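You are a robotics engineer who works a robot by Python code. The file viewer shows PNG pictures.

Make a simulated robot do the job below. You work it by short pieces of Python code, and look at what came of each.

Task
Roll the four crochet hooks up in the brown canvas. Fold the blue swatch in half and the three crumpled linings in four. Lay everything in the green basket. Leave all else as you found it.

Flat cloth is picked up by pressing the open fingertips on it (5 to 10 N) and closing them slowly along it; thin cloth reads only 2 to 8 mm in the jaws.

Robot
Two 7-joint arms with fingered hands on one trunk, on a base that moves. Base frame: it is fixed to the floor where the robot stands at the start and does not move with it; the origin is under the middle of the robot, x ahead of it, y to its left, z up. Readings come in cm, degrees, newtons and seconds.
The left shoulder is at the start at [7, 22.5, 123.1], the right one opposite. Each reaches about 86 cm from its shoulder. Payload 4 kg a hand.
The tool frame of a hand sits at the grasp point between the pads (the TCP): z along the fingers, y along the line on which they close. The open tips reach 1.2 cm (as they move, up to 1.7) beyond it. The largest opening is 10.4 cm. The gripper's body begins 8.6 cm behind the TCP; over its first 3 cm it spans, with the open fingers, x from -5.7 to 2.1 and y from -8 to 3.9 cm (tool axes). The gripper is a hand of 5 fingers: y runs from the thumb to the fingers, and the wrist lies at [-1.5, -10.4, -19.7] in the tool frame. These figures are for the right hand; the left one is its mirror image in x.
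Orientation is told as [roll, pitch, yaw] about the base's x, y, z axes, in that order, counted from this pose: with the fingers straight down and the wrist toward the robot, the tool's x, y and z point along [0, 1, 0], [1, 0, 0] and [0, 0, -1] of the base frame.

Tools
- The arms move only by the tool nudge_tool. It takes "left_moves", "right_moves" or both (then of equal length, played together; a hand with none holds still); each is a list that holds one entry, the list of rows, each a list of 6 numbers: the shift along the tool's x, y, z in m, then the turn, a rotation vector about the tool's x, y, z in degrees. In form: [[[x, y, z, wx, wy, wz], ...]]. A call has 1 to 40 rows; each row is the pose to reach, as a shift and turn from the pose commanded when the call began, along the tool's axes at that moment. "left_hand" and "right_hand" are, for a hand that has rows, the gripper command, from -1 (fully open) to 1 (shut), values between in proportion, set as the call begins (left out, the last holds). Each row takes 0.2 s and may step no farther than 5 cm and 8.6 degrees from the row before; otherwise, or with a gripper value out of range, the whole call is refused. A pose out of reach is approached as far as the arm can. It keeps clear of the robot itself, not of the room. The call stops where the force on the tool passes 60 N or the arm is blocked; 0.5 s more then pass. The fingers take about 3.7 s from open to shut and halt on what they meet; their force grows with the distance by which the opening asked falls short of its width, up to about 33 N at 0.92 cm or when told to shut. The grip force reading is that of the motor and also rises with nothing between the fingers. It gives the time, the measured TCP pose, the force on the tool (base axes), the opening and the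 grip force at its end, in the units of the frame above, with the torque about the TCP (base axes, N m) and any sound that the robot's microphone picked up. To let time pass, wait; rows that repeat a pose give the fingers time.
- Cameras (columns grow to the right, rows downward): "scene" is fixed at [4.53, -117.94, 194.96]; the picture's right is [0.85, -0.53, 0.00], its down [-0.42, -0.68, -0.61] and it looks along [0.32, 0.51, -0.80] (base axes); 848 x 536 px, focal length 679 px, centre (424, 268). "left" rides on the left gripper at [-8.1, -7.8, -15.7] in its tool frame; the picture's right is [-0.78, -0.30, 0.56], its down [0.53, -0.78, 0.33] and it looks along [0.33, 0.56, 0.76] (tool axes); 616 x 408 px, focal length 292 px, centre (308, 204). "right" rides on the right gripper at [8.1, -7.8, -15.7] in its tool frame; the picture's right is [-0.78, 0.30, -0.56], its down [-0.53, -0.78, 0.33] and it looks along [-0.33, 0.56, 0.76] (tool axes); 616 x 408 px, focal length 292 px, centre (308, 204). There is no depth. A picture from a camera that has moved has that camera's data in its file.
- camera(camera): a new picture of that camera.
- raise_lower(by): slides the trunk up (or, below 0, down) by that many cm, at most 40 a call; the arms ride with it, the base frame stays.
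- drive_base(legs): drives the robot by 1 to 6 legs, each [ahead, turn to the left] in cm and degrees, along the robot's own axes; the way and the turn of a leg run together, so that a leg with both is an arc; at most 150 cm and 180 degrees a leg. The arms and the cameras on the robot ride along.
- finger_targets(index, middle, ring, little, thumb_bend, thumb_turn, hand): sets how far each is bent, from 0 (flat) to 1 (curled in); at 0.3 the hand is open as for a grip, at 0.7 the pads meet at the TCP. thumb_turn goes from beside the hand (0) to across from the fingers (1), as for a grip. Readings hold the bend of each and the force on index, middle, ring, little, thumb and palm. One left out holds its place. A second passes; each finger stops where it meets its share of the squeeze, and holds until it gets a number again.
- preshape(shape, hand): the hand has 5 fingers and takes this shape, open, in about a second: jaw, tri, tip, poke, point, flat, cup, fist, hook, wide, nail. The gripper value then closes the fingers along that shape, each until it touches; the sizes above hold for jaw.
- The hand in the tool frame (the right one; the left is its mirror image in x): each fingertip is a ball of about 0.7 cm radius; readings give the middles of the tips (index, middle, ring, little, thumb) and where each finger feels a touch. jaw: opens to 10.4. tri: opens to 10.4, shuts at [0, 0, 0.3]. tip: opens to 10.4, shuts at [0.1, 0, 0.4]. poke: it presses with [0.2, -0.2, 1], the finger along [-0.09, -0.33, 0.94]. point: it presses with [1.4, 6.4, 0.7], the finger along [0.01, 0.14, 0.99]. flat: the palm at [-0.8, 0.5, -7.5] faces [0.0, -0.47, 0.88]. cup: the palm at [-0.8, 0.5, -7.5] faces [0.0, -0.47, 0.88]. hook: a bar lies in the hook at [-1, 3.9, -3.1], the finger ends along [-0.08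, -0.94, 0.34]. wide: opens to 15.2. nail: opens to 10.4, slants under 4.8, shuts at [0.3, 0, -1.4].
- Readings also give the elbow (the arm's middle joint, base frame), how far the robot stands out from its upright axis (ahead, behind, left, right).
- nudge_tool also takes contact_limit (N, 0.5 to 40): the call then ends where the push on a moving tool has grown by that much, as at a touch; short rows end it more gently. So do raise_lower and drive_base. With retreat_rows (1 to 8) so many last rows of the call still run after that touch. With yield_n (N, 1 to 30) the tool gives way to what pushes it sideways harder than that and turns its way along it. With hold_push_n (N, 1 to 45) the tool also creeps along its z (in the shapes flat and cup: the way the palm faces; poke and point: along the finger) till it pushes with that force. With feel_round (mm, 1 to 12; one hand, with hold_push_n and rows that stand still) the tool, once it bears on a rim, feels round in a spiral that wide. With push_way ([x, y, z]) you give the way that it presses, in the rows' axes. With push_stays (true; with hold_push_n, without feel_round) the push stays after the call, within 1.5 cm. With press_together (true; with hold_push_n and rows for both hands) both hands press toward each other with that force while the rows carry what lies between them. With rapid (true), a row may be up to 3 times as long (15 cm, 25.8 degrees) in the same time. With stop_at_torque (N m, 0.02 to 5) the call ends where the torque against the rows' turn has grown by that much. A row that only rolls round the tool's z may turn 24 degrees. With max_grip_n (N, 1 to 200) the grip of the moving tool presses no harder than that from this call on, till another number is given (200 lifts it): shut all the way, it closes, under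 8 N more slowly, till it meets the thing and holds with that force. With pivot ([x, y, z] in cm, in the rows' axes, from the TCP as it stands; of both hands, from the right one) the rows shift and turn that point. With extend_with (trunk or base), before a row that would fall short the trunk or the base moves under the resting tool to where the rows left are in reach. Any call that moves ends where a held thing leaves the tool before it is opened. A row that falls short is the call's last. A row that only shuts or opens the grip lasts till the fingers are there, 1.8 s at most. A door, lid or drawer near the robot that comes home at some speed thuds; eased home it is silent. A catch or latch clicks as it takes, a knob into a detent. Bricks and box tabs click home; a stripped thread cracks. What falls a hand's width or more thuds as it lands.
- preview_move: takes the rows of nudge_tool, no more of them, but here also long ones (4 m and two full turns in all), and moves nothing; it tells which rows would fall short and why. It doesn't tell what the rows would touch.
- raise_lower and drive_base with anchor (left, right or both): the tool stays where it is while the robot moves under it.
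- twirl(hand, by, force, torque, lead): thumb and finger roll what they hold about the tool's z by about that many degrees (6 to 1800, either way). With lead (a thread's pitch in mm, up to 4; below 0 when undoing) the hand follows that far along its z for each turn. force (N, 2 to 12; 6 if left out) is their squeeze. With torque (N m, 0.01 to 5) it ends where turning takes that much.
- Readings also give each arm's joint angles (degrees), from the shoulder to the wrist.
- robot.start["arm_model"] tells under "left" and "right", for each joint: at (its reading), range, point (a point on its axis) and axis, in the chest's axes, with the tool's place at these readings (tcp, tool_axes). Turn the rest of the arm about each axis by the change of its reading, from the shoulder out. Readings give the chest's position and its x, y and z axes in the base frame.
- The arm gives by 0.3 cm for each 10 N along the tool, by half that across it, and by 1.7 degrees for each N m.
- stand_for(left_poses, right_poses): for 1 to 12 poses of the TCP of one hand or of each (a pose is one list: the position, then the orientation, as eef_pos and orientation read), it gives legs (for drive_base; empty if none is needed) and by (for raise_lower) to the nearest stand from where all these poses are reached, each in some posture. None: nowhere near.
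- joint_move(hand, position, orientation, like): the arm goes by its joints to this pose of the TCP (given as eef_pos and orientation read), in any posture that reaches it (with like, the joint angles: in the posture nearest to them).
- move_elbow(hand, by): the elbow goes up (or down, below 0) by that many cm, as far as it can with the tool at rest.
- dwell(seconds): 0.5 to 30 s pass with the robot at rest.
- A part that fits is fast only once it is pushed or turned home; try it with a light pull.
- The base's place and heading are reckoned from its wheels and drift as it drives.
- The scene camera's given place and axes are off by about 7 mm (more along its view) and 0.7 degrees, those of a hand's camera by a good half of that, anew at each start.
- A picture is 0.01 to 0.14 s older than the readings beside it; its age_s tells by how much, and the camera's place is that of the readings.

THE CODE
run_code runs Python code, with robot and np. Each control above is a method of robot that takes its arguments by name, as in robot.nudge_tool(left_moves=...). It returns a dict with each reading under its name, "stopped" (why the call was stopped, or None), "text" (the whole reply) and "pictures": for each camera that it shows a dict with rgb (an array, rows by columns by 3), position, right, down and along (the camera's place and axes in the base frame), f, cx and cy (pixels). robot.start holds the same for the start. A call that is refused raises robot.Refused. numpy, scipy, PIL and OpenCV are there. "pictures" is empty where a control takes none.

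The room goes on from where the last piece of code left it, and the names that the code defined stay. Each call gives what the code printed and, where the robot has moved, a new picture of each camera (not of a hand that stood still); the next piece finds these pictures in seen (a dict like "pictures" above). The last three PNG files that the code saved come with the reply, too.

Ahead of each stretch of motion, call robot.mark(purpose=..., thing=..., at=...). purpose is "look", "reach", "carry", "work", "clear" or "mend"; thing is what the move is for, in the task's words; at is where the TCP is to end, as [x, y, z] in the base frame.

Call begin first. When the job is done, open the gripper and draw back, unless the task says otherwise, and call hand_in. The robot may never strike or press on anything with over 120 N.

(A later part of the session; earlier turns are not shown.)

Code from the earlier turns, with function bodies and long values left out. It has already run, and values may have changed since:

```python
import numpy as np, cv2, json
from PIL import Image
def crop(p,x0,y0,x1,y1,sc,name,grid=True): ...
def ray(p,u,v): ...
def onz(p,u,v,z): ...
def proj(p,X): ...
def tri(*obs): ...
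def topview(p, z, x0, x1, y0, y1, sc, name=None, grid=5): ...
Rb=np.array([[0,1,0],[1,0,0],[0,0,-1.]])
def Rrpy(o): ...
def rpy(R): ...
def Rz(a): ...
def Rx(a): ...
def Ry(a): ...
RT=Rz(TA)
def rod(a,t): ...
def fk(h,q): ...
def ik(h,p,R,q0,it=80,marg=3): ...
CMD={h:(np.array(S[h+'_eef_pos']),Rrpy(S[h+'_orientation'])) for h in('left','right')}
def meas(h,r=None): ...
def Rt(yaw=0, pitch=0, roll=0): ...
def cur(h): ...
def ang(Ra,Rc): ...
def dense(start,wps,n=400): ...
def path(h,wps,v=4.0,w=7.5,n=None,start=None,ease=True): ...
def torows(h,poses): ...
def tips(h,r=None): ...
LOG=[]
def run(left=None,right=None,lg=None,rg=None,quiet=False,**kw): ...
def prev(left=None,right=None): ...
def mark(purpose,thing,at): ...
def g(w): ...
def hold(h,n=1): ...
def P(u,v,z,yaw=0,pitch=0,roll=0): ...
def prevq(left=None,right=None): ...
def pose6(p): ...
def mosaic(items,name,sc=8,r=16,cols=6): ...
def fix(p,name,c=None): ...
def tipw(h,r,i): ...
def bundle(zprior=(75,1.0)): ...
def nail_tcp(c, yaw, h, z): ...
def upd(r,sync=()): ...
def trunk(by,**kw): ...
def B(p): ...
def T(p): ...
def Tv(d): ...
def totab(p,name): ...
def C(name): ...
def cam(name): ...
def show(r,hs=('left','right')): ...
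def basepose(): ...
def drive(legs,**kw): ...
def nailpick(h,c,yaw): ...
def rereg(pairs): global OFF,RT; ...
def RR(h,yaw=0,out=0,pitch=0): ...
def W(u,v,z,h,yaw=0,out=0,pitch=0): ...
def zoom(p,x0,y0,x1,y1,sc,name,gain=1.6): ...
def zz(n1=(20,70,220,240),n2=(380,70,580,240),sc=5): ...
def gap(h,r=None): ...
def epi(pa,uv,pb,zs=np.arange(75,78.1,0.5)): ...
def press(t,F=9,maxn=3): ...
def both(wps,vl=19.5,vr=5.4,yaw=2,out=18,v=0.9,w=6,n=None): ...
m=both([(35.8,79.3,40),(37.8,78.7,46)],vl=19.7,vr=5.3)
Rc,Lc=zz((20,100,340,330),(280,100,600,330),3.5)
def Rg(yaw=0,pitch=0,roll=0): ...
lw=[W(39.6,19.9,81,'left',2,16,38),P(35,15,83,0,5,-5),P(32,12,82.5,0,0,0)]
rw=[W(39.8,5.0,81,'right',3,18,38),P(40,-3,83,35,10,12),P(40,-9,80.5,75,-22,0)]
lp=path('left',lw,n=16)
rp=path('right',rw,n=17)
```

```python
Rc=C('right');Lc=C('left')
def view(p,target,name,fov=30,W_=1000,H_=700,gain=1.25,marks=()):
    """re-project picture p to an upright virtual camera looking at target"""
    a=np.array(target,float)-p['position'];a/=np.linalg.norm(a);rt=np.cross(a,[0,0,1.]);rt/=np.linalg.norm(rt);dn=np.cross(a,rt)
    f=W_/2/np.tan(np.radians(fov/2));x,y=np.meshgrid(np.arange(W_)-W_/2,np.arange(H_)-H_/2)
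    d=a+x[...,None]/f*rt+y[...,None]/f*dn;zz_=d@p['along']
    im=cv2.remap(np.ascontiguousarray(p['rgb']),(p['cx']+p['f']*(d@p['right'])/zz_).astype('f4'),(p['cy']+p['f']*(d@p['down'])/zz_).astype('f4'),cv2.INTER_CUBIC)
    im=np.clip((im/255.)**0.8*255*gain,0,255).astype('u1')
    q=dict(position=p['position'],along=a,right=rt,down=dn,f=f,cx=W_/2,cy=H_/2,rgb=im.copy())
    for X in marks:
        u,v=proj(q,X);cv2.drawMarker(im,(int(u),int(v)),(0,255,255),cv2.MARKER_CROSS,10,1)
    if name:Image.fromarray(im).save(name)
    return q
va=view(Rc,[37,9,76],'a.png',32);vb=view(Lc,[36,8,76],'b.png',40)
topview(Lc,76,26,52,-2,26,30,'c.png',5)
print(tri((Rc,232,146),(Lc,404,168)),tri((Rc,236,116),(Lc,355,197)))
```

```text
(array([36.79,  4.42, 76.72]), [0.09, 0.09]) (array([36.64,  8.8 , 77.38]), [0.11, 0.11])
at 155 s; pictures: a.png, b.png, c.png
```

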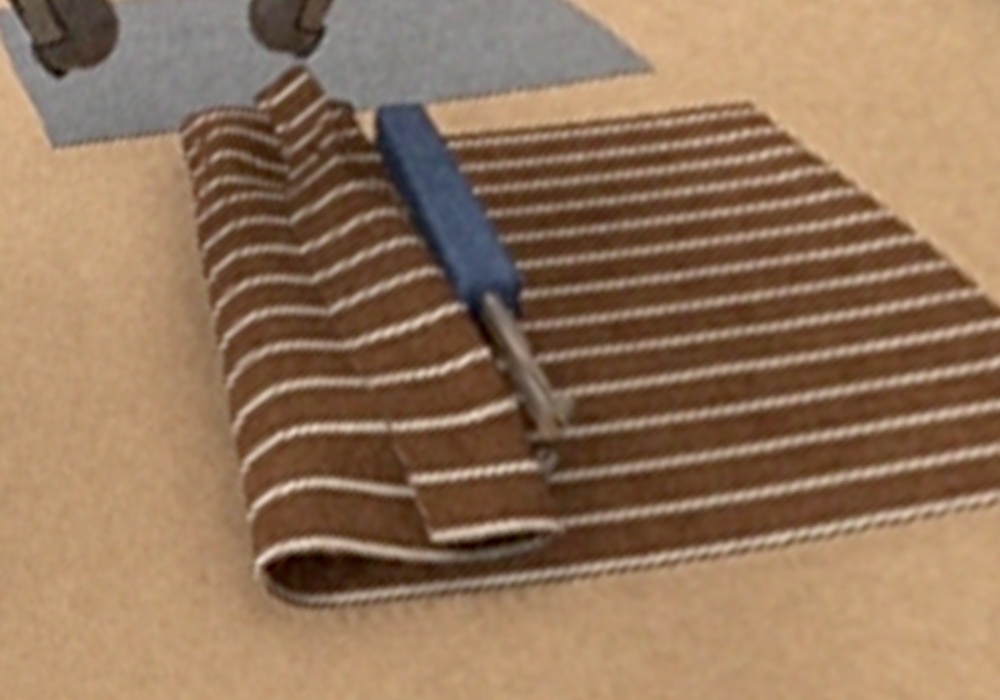

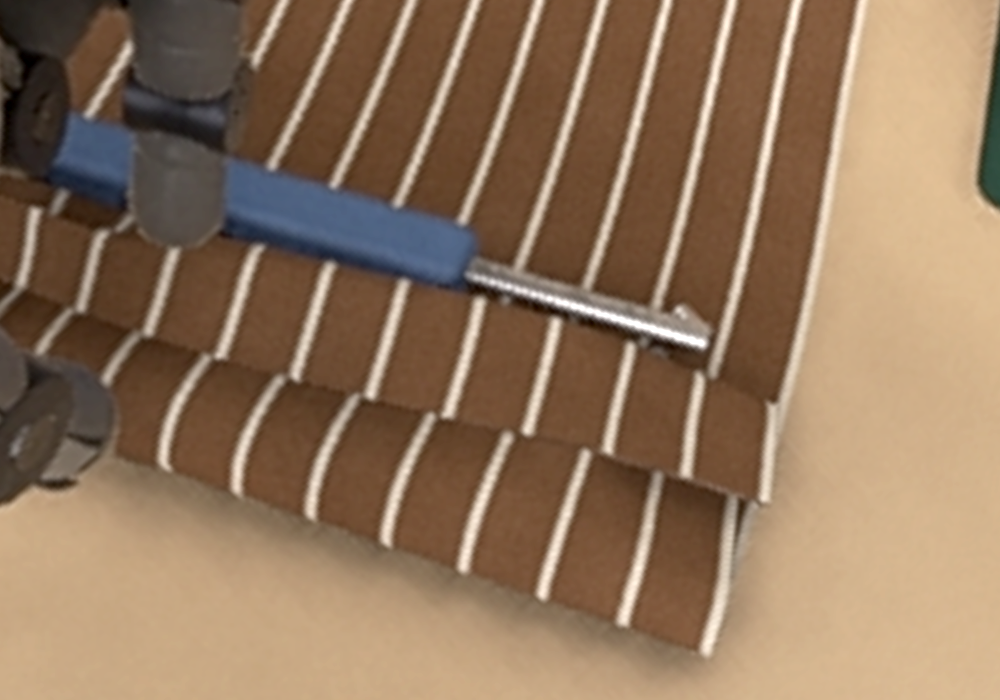

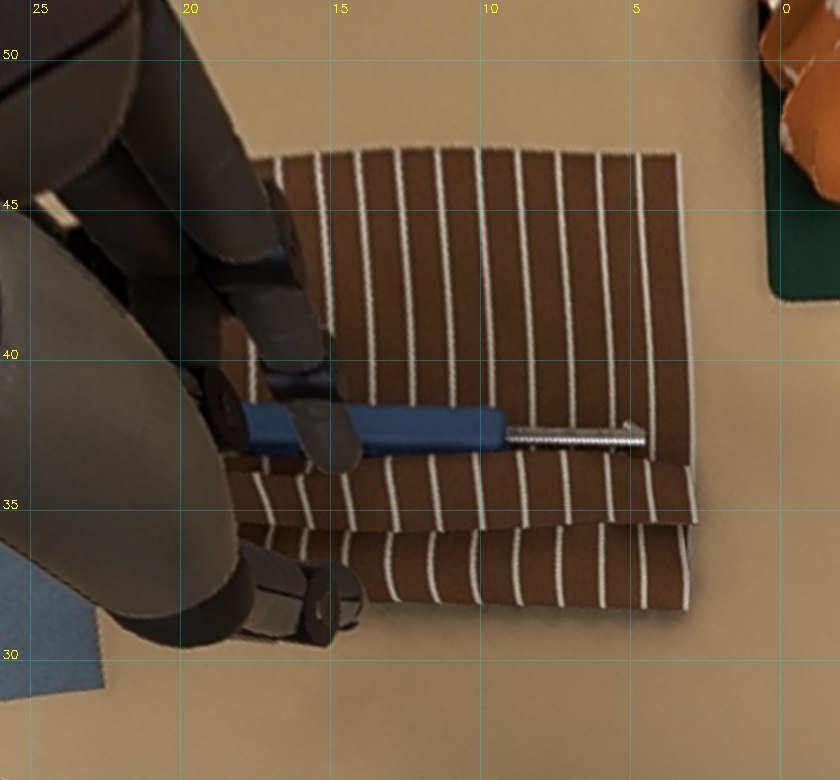

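```python
mark('reach','bundle of hooks in the canvas',[34.7,11.9,76.6])
upd(robot.preshape(shape='jaw',hand='left'))
r=run(left=path('left',[P(34.7,11.9,79.2,0)],n=6),lg=g(7.4),max_grip_n=25)
print(r['left_fingertips'],r['left_bend'])
```

```text
t 157.4 stopped: None chest z 121.0
  left uvz [34.56 12.   78.72] rpy [0.  0.  0.1] F [-1.   0.8  2. ] w 7.26 gf 0.1 ff [0.1, 0.0, 0.1, 0.1, 0.1, 0.0]
    idx [38.88 11.39 78.26] thb [30.07 12.05 78.42] mid [38.9 13.1 78.4] q [72, 17, -116, 112, 24, -82, 113] elb [ 29.  42. 110.]
  | stops so far: 1
[[-0.61, 4.32, 0.46], [1.1, 4.39, 0.36], [2.66, 4.54, 0.08], [4.33, 4.63, -1.3], [0.06, -4.49, 0.3]] [0.42, 0.41, 0.41, 0.41, 0.43, 0.99]
at 157 s; pictures: scene, left
```

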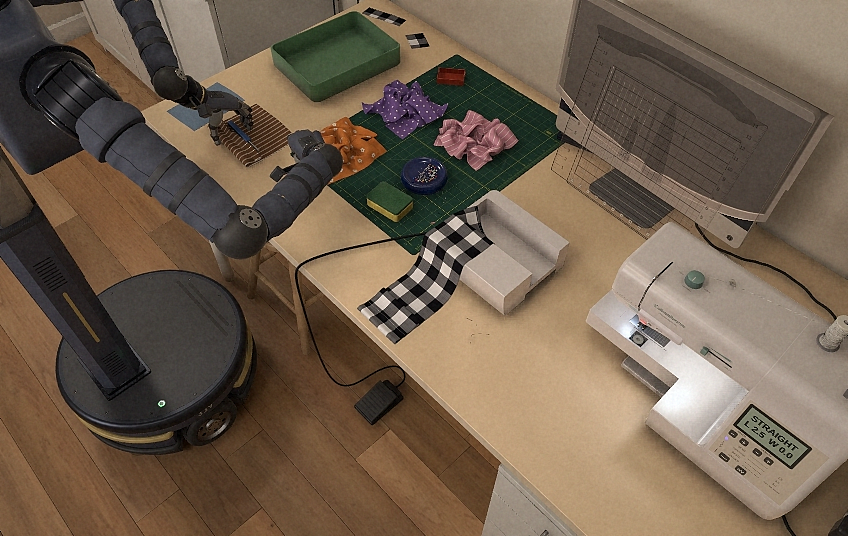

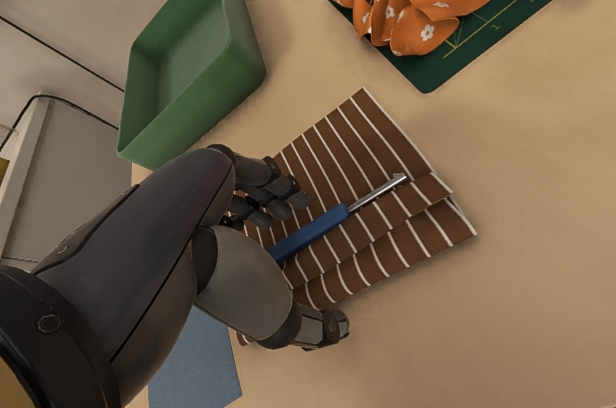

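```python
def run(left=None,right=None,lg=None,rg=None,quiet=False,**kw):
    ps={h:list(x) for h,x in(('left',left),('right',right)) if x is not None}
    n=max(len(x) for x in ps.values())
    for h in ps: ps[h]+= [ps[h][-1]]*(n-len(ps[h]))
    a=dict(kw)
    for h in ps: a[h+'_moves']=[torows(h,ps[h])]
    if lg is not None:a['left_hand']=float(lg)
    if rg is not None:a['right_hand']=float(rg)
    r=robot.nudge_tool(**a);upd(r);LOG.append(r)
    for h in ps:
        p,R=ps[h][-1];pm,Rm=meas(h);F=np.array(r[h+'_ft_force']);err=np.linalg.norm(B(p)-pm)
        Rn=RT@R if ang(RT@R,Rm)<1.5 else Rm
        if 'hold_push_n' in kw and not r['stopped']:
            q=B(p);zt=Rm[:,2];q=q+zt*((pm-q)@zt+0.028*max(0,-F@zt));CMD[h]=(q if np.linalg.norm(q-pm)<0.7 else pm,Rn)
        elif r['stopped'] or err>0.8 or (err>0.17 and np.linalg.norm(F)<3.2):
            CMD[h]=(pm,Rn)
            if err>0.6 and not r['stopped']: print('!! off by',round(err,2),h)
        else: CMD[h]=(B(p),RT@R)
    if not quiet: show(r,tuple(ps))
    elif r['stopped']: print('STOPPED',r['stopped'])
    return r
CMD['left']=meas('left');CMD['right']=meas('right')
r=run(left=path('left',[P(34.9,12.0,76.42,0,-3)],n=4))
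mark('work','bundle of hooks in the canvas',[34.9,12,76.4])
r=run(left=hold('left',6),lg=1,max_grip_n=8.5)
print(r['left_fingertips'])
def side(t=[37,9,76],fov=36,name='a.png'):
    Rc=cam('right');view(Rc,t,name,fov);return Rc
Rc=side();Lc=cam('left');view(Lc,[36,9,76],'b.png',50)
```

```text
t 158.6 stopped: None chest z 121.0
  left uvz [34.91 11.99 76.47] rpy [ 0.3 -3.1 -0.3] F [1.3 1.7 1.5] w 7.26 gf 0.0 ff [0.0, 0.1, 0.1, 0.0, 0.1, 0.0]
    idx [39.25 11.36 76.24] thb [30.45 12.07 75.93] mid [39.3 13.1 76.4] q [69, 16, -118, 110, 18, -82, 114] elb [ 29.  41. 108.]
  | stops so far: 1
t 164.8 stopped: None chest z 121.0
  left uvz [34.91 11.99 76.5 ] rpy [ 0.3 -3.1 -0.3] F [1.2 1.4 2. ] w 3.28 gf 8.4 ff [5.7, 2.3, 0.8, 0.4, 0.7, 0.0]
    idx [37.47 11.33 76.23] thb [32.37 11.97 76.1 ] mid [37.4 13.1 76.3] q [69, 16, -118, 110, 18, -82, 114] elb [ 29.  41. 108.]
  | left_touch: [[-0.58, 1.99, 0.37], [0.97, 1.8, 0.26], [2.78, 1.69, 0.13], -, [-0.04, -1.89, 0.33]] | stops so far: 1
[[-0.65, 2.54, 0.4], [1.1, 2.43, 0.34], [2.68, 2.2, 0.04], [4.28, 2.01, -1.26], [-0.03, -2.56, 0.26]]
at 166 s; pictures: scene, left, a.png, b.png
```

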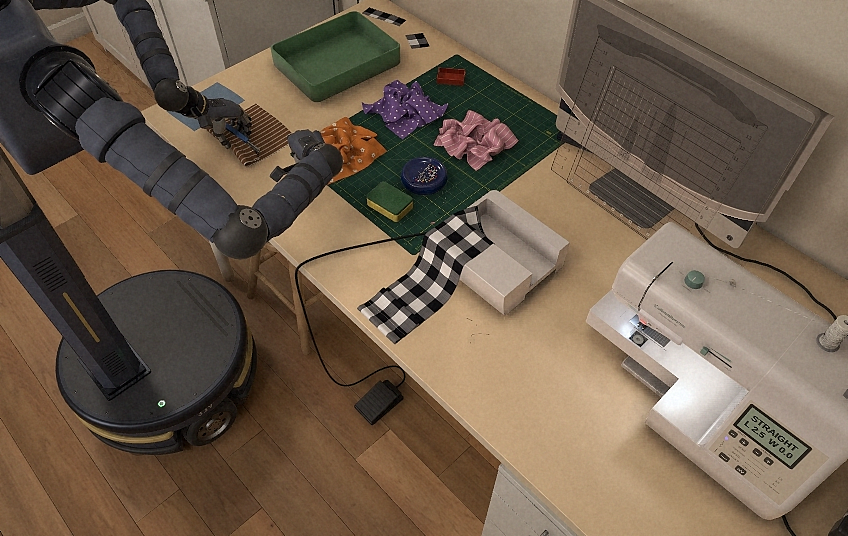

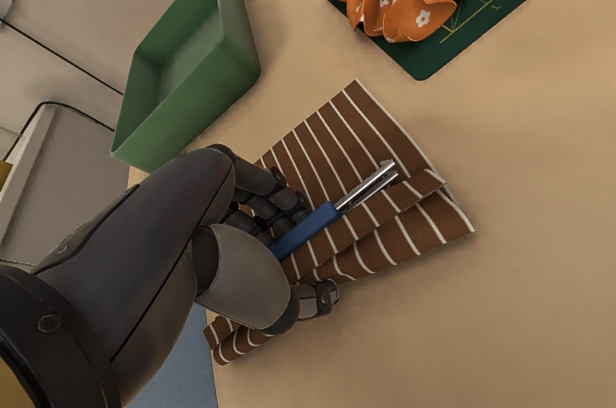

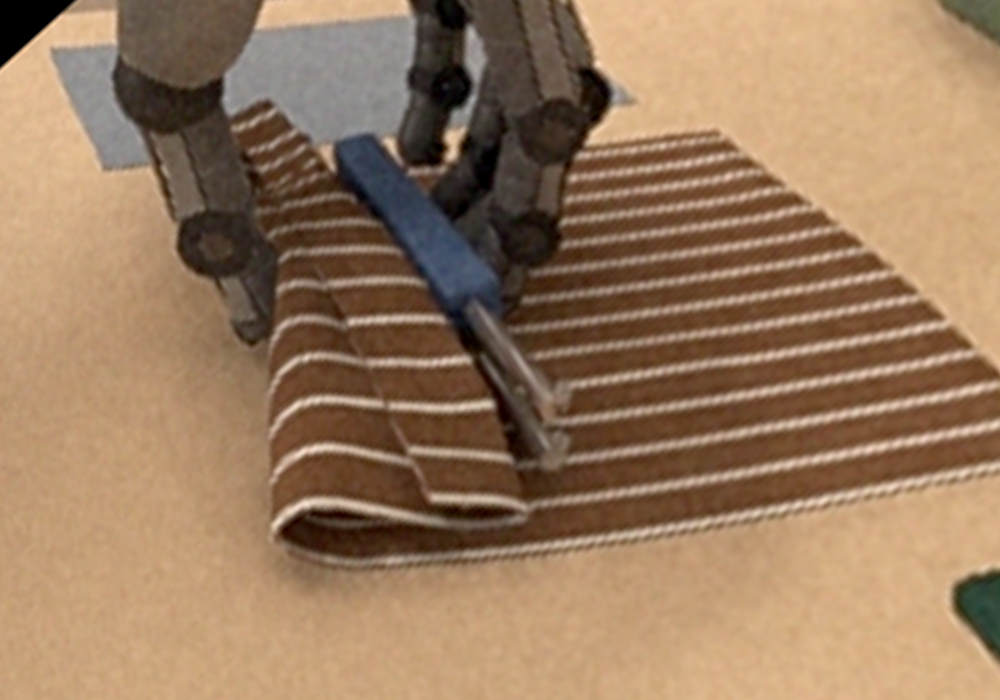

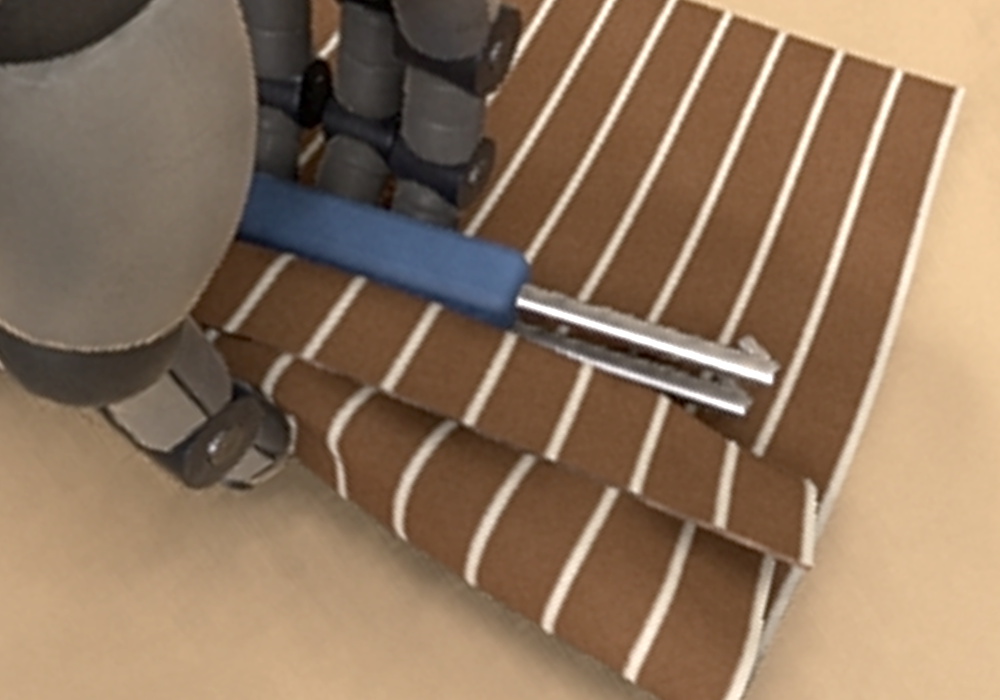

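```python
topview(Lc,76.3,26,52,-2,26,30,'a.png',5)
def px(q,u,v): return (q,u,v)
va=view(Rc,[37,9,76],None,36);vb=view(Lc,[36,9,76],None,50)
print('blue tip',tri((va,555,412),(vb,772,377)),'root',tri((va,474,305),(vb,522,298)),'yellow tip',tri((va,552,462),(vb,745,410)))
print('blue far end',onz(va,355,138,77.5))
def about(h,piv_tool,piv_world,R):
    return (np.array(piv_world,float)-R@np.array(piv_tool,float),R)
ft=np.array([0.3,2.5,0.37]);p0,R0c=cur('left');pw=p0+R0c@ft;print(pw)
wps=[about('left',ft,pw+[0.1*k,0,0.06*k],Ry(-3+58*k/4)@Rz(-1.5*k)@Rb) for k in(1,2,3,4)]
lp=path('left',wps,v=1.0,w=6);prevq(left=lp)
```

```text
blue tip (array([36.89,  4.52, 77.04]), [0.01, 0.01]) root (array([36.36,  8.77, 77.25]), [0.03, 0.03]) yellow tip (array([36.93,  4.75, 75.8 ]), [0.0, 0.0])
blue far end [35.56125141 18.47939095 77.5       ]
[37.41593814 12.3        76.18134696]
every row is in reach
at 168 s; pictures: scene, a.png
```

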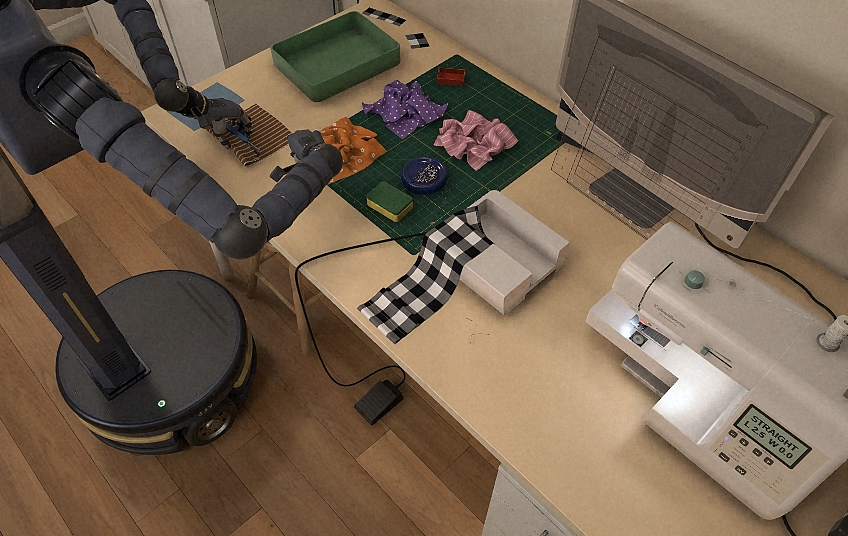

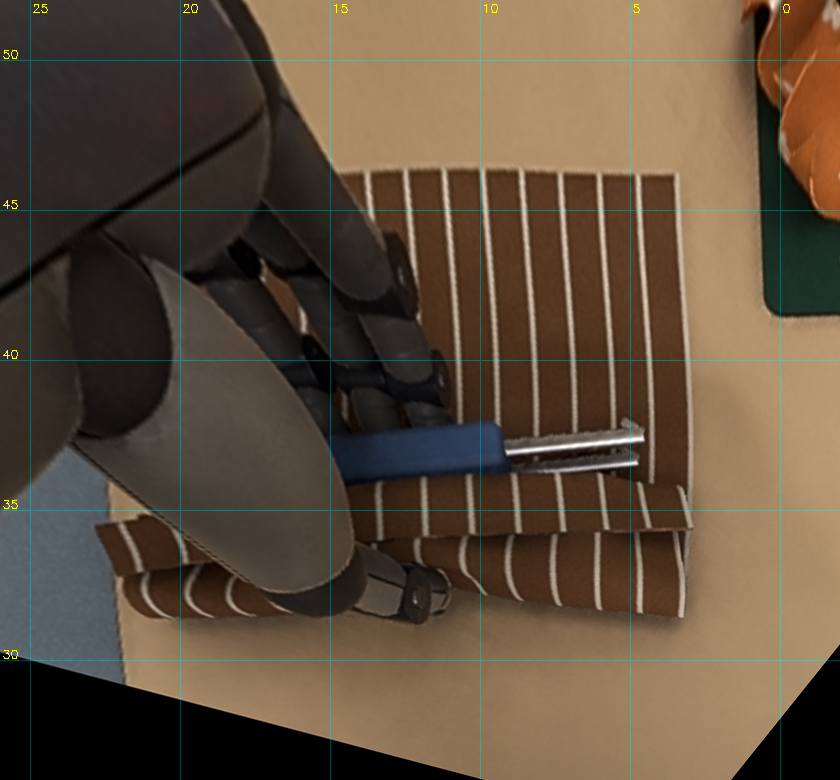

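```python
r=run(left=lp,contact_limit=12)
Rc=side([38,9,77],40);Lc=cam('left');view(Lc,[37,9,77],'b.png',55)
```

```text
t 172.5 stopped: None chest z 120.95
  left uvz [36.63 12.25 78.71] rpy [ -8.1  54.5 -10. ] F [-0.   1.3 -1.9] w 3.26 gf 8.3 ff [5.8, 2.5, 1.0, 0.1, 0.9, 0.0]
    idx [37.72 11.35 76.47] thb [34.95 12.48 80.65] mid [37.8 13.1 76.4] q [70, 11, -100, 66, 95, -77, 49] elb [ 30.  38. 110.]
  | left_touch: [[-0.58, 2.04, 0.38], [1.01, 1.83, 0.3], [2.66, 1.69, 0.08], -, [-0.02, -1.9, 0.27]] | stops so far: 1
at 173 s; pictures: scene, left, a.png, b.png
```

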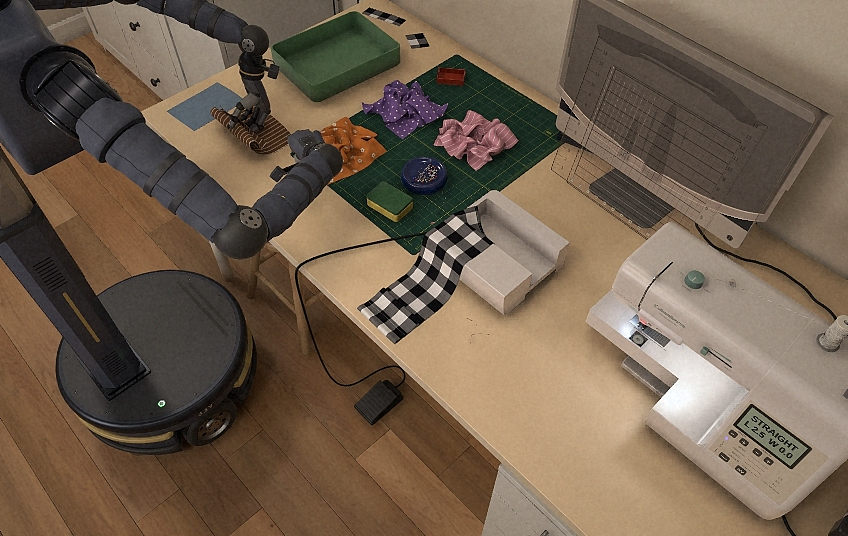

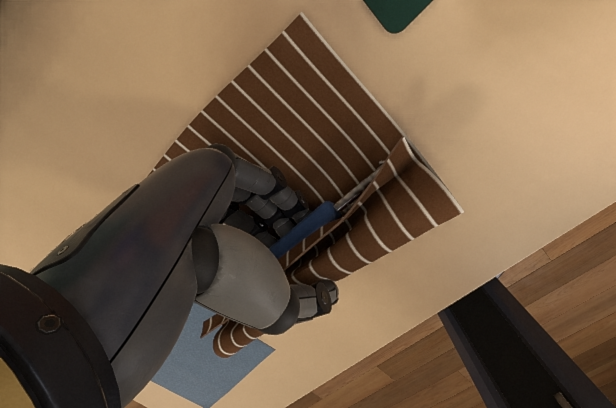

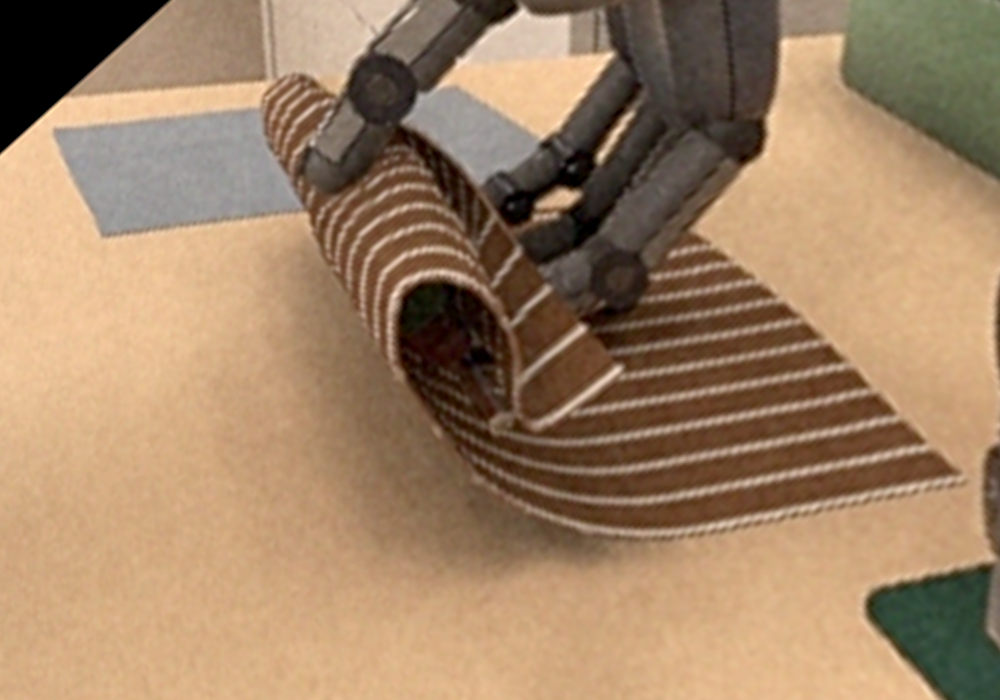

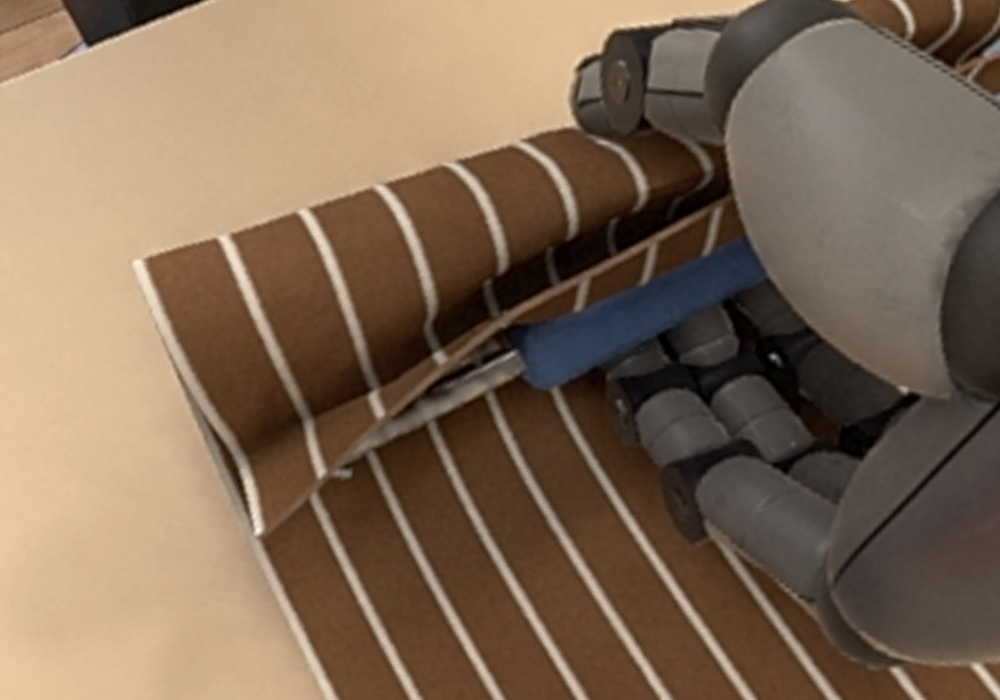

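```python
pL,RL=cur('left')
for n,y in(('Y',1.3),('R',0.05),('G',-1.2)): print(n,(pL+RL@np.array([-3.9,y+0.37,0.72])).round(2))
va=view(Rc,[38,9,77],None,40);vb=view(Lc,[37,9,77],None,55)
print('blue root',tri((Lc,*proj(Lc,onz(vb,522,362,78))),(va,478,355)))
print('hem corner',tri((va,622,369),(vb,262,535)),'crease',tri((va,530,428),(vb,240,465)),'top',tri((va,440,277),(vb,140,263)))
Rcen=pL+RL@np.array([-3.9,0.3,0.72])
RH=RR('right',0,18,-35)
grip=(Rcen-RH@np.array([0,0,0.35]),RH);pre=(grip[0]-RH[:,2]*4.0+[0,-0.7,0],RH)
print(grip[0],pre[0])
rp=path('right',[P(35,-6,82.5,45,-27,6),(pre[0]+[-0.8,-4,0.6],RR('right',8,18,-33)),pre],v=2.5,w=7.5)
prevq(right=rp+[grip,(np.array([39,8.3,79]),RR('right',0,18,10)),(np.array([41,8.3,77.8]),RR('right',0,18,50))])
```

```text
Y [36.8   8.21 77.26]
R [36.09  8.34 78.27]
G [35.38  8.47 79.29]
blue root (array([37.46,  9.26, 76.86]), [0.07, 0.07])
hem corner (array([38.94,  3.55, 79.05]), [0.02, 0.02]) crease (array([37.12,  3.6 , 77.94]), [0.08, 0.08]) top (array([35.13,  3.68, 81.56]), [0.19, 0.19])
[35.83154188  8.24481471 78.64515215] [33.64952745  6.30874673 81.7613917 ]
every row is in reach
at 173 s; pictures: scene
```

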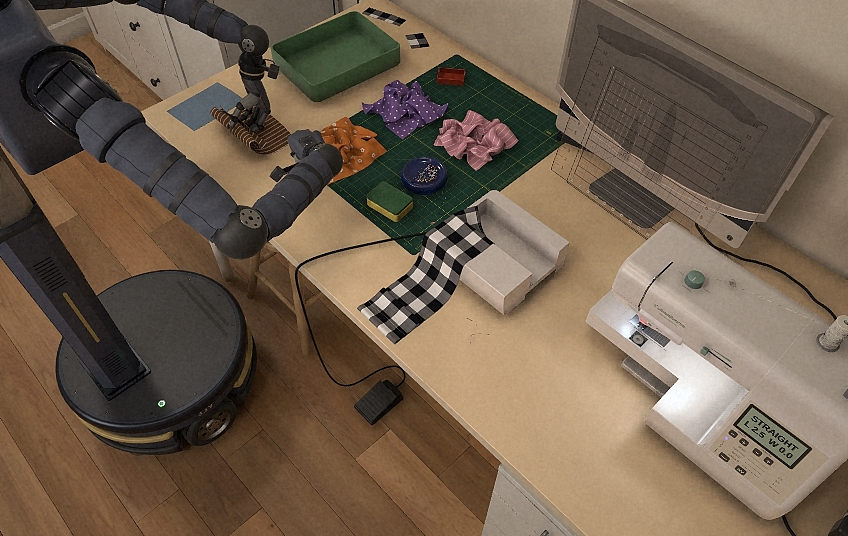

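```python
def spheres(h,pose,w=3.0,shape='tip'):
    s=1 if h=='right' else -1;a=w/2+0.7;L=[]
    def seg(p,q,r0,r1,n=4):
        for t in np.linspace(0,1,n):L.append(np.r_[np.array(p)*(1-t)+np.array(q)*t,r0*(1-t)+r1*t])
    seg((-1.5,-10.4,-19.7),(-1.5,-5.5,-13),5.5,4.0,3)
    for x in(0.4,-1.7,-3.8): seg((x,-3,-11.5),(x,2.2,-8),2.2,1.8,4)
    seg((0,-4.2,-9.5),(0,-a*0.45-3.2,-4.8),2.4,1.9,3);seg((0,-a*0.45-3.2,-4.8),(0,-a*0.85-1.5,-1.4),1.2,1.1,3);seg((0,-a*0.85-1.5,-1.4),(0,-a,0.35),1.1,0.9,2)
    xs=[0.2] if shape!='jaw' else [0.6,-1.1,-2.7,-4.2]
    for x in xs:
        seg((x,2.4,-8),(x,a*0.65+2.6,-3.8),1.1,1.1,4);seg((x,a*0.65+2.6,-3.8),(x,a*0.85+1.3,-1.5),1.1,0.95,3);seg((x,a*0.85+1.3,-1.5),(x,a,0.35),0.95,0.85,2)
    if shape!='jaw':
        for x in(-1.4,-3,-4.6): seg((x,2.4,-8),(x,2.0,-3.6),1.1,1.1,3);seg((x,2.0,-3.6),(x,-0.4,-4),1,0.9,2)
    seg((8.6,-8.6,-16.8),(3,-9.5,-18.5),3.0,1.0,3)
    L=np.array(L);L[:,0]*=s
    return np.c_[pose[0]+L[:,:3]@pose[1].T,L[:,3]]
def clear2(pl,pr,wl=3,wr=3,sl='tip',sr='tip'):
    a=spheres('left',pl,wl,sl);b=spheres('right',pr,wr,sr)
    D=np.linalg.norm(a[:,None,:3]-b[None,:,:3],axis=2)-a[:,None,3]-b[None,:,3];i,j=np.unravel_index(D.argmin(),D.shape)
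    return round(float(D.min()),1),a[i,:3].round(0).tolist()
def low(h,pose,w=3,shape='tip'):
    a=spheres(h,pose,w,shape);return round(float((a[:,2]-a[:,3]).min()),2)
print([clear2(cur('left'),p,3.4,4.3,'jaw')[0] for p in rp+[grip]],low('right',grip,4.3),low('left',cur('left'),3.4,'jaw'))
for pit,o in[(30,0),(30,15),(20,15),(20,25)]:
    R_=RR('left',0,o,pit);pp=about('left',[1.1,4.7,0.35],[38.2,13.1,76.5],R_);print(pit,o,clear2(pp,grip,8,1.5,'jaw'))
mark('reach','bundle of hooks in the canvas',grip[0])
r=run(right=rp,rg=g(4.3),max_grip_n=25)
Rc=cam('right');Lc=cam('left');view(Rc,[36,11,79],'a.png',55);view(Lc,[36,8,79],'b.png',55)
```

```text
[11.7, 11.5, 11.2, 10.9, 10.7, 10.5, 10.2, 9.8, 8.1, 6.0, 4.5, 3.9, 2.5] 75.84 75.33
30 0 (2.1, [34.0, 12.0, 88.0])
30 15 (2.3, [38.0, 11.0, 77.0])
20 15 (2.2, [38.0, 11.0, 77.0])
20 25 (2.2, [38.0, 12.0, 77.0])
t 173.9 stopped: stopped in row 5 (left hand): the held thing left the tool; the commanded pose is now the measured one chest z 120.99
  right uvz [35.74 -6.93 82.23] rpy [  4.5 -26.   51.6] F [ 1.6  1.1 -1.8] w 4.2 gf 0.1 ff [0.0, 0.1, 0.0, 0.0, 0.0, 0.0]
    idx [37.44 -4.73 83.15] thb [34.17 -8.83 80.67] mid [35.2 -9.6 86.2] q [12, 68, -49, 114, 112, -12, -59] elb [  6. -42. 108.]
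  | left_touch: [[-0.64, 2.02, 0.37], [0.98, 1.8, 0.33], [2.69, 1.73, 0.09], -, [-0.03, -1.91, 0.26]] | stops so far: 1 | stopped in row 5 (left hand): the held thing left the tool; the commanded pose is now the measured one
at 174 s; pictures: scene, right, a.png, b.png
```

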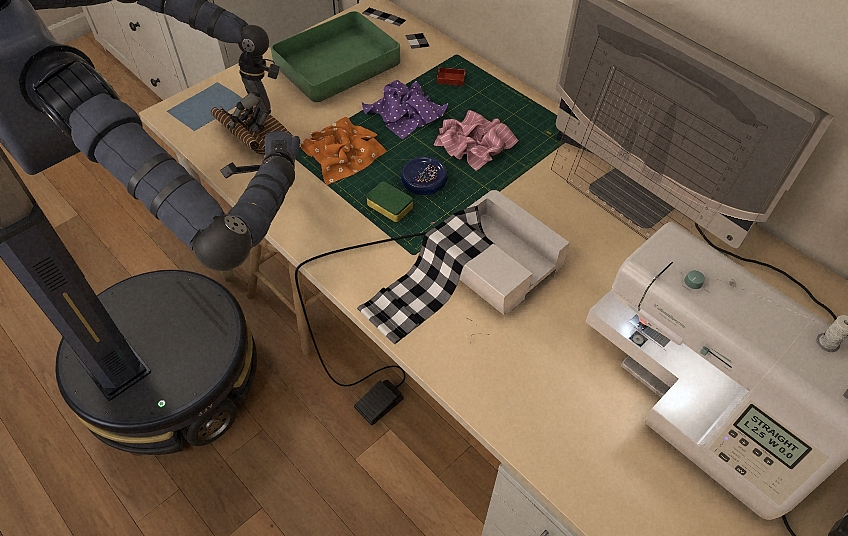

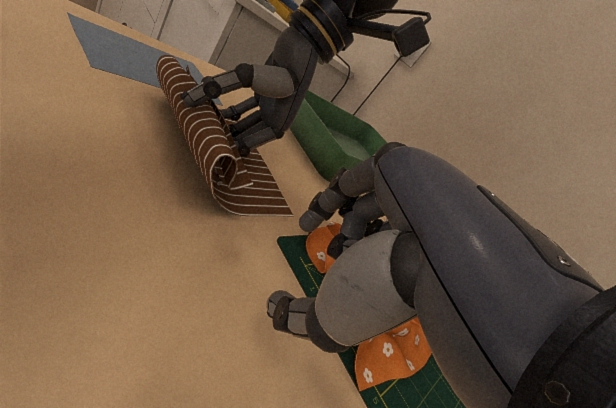

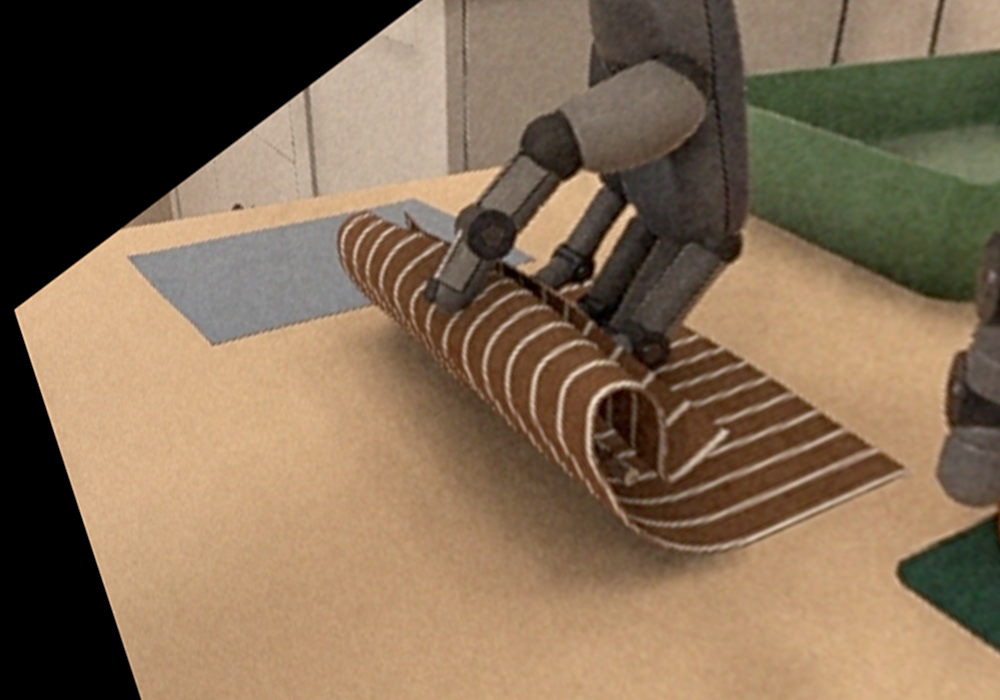

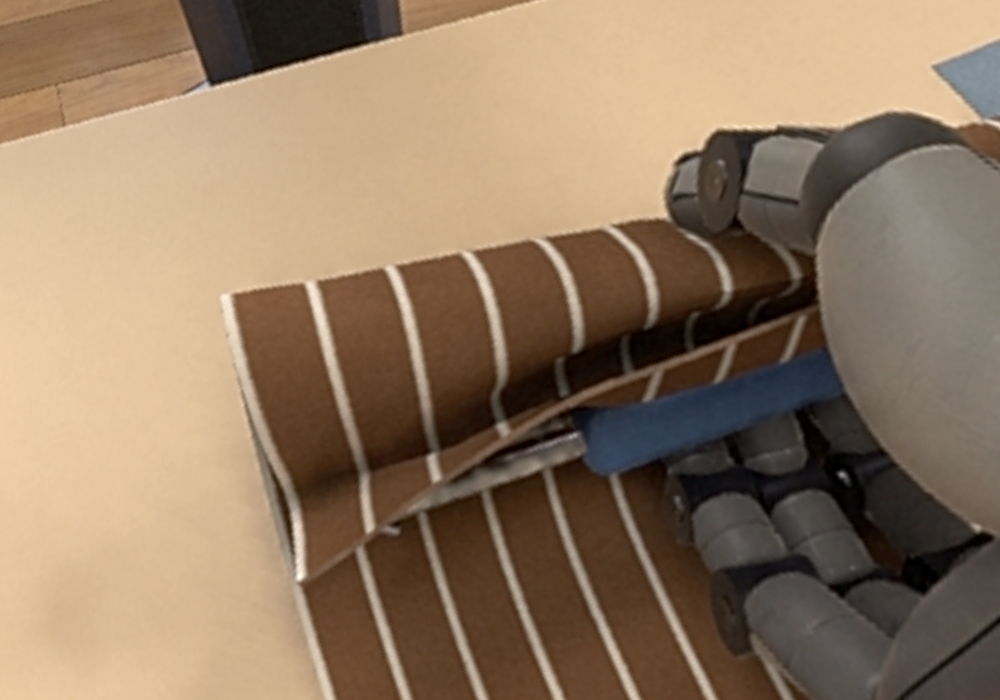

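```python
grip=(grip[0]+[0,0.4,0],grip[1]);pre=(grip[0]-RH[:,2]*4.0+[0,-0.4,0],RH)
rp=path('right',[(pre[0]+[-0.8,-4,0.6],RR('right',8,18,-33)),pre,(grip[0]-RH[:,2]*1.0,RH)],v=2.0,w=7.5)+[(grip[0]-RH[:,2]*0.4,RH),grip]
r=run(right=rp)
Rc=cam('right');Lc=cam('left');view(Rc,[36,11,79],'a.png',55);view(Lc,[36,8,79],'b.png',55)
```

```text
t 179.6 stopped: None chest z 120.97
  right uvz [35.8   8.67 78.7 ] rpy [ 17.9 -34.9   0.2] F [ 1.   0.8 -1.7] w 4.2 gf 0.0 ff [0.0, 0.0, 0.0, 0.0, 0.1, 0.0]
    idx [38.38  8.81 80.06] thb [33.59  8.79 76.79] mid [33.1  6.4 81.9] q [23, 35, -86, 112, 129, 66, -71] elb [ 12. -29.  95.]
  | left_touch: [[-0.58, 2.03, 0.4], [1.0, 1.76, 0.26], [2.69, 1.62, 0.03], -, [0.0, -1.84, 0.27]] | stops so far: 1
at 180 s; pictures: scene, right, a.png, b.png
```

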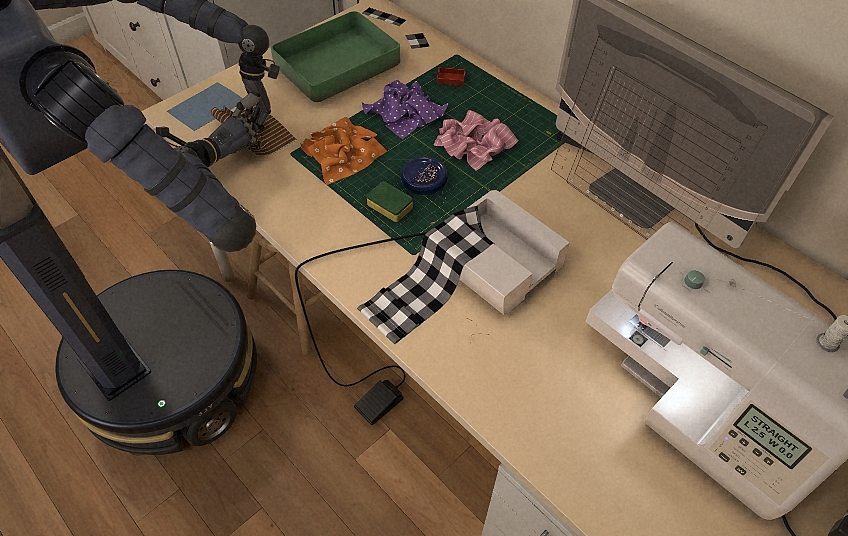

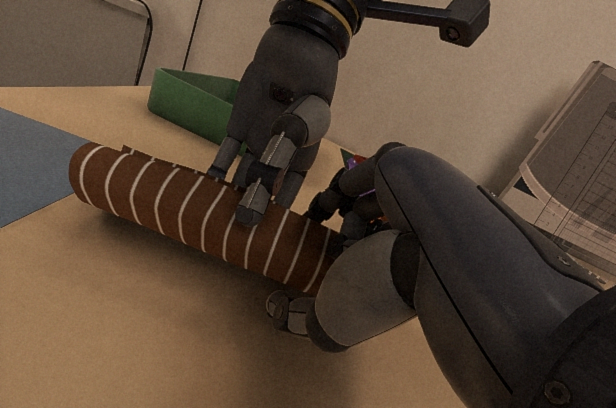

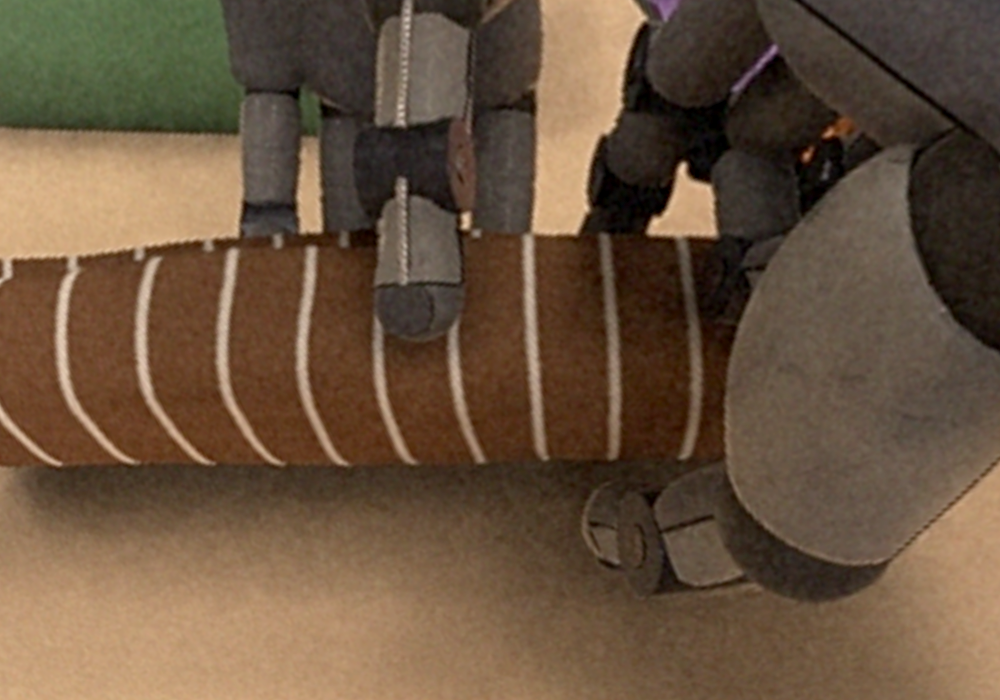

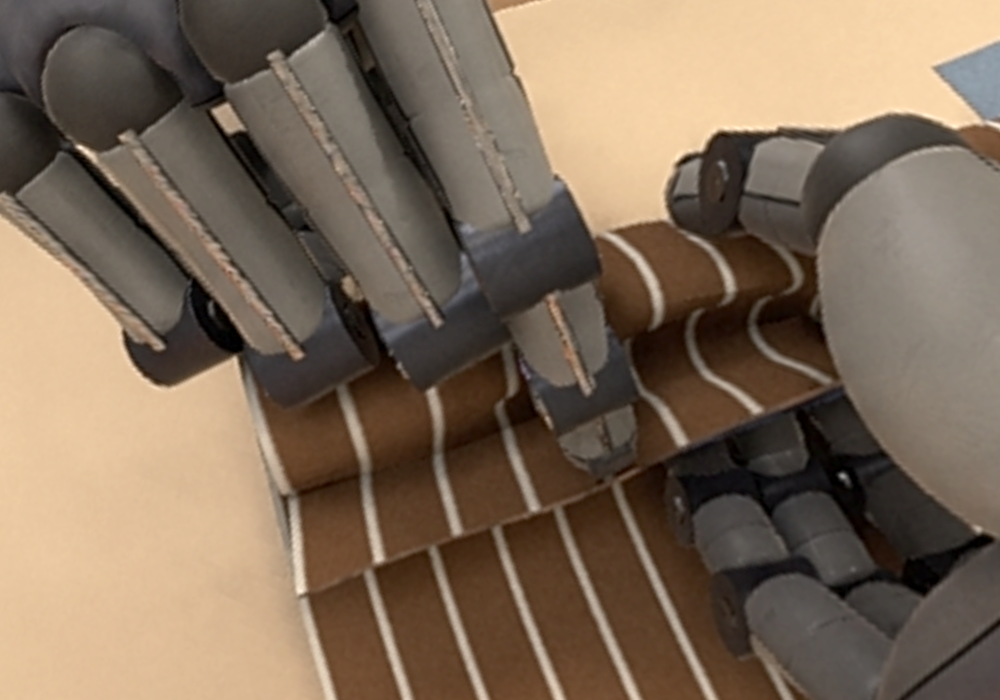

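```python
mark('work','bundle of hooks in the canvas',grip[0])
r=run(right=hold('right',6),rg=1,max_grip_n=9)
show(r,('left',))
Rc=cam('right');Lc=cam('left');view(Lc,[36,8,79],'b.png',55)
```

```text
t 183.6 stopped: None chest z 120.97
  right uvz [35.81  8.66 78.66] rpy [ 17.8 -34.9   0.2] F [ 1.7  0.9 -2.3] w 0.09 gf 9.5 ff [1.8, 0.1, 0.0, 0.1, 0.8, 0.0]
    idx [36.89  8.97 78.89] thb [34.97  8.39 77.47] mid [32.7  6.  82.8] q [23, 35, -86, 112, 129, 66, -70] elb [ 12. -29.  95.]
  | right_touch: [[0.01, 0.45, 0.59], -, -, -, [-0.21, -0.73, 0.33]] | stops so far: 1
t 183.6 stopped: None chest z 120.97
  left uvz [36.7  12.24 78.73] rpy [-8.  54.3 -9.9] F [ 1.   1.8 -1.4] w 2.05 gf 4.2 ff [0.0, 0.2, 0.1, 0.1, 0.0, 0.0]
    idx [37.29 11.52 77.44] thb [35.74 12.32 79.73] mid [37.5 13.2 77.1] q [71, 11, -102, 66, 95, -77, 49] elb [ 30.  38. 110.]
  | right_touch: [[0.01, 0.45, 0.59], -, -, -, [-0.21, -0.73, 0.33]] | stops so far: 1
at 184 s; pictures: scene, right, left, b.png
```

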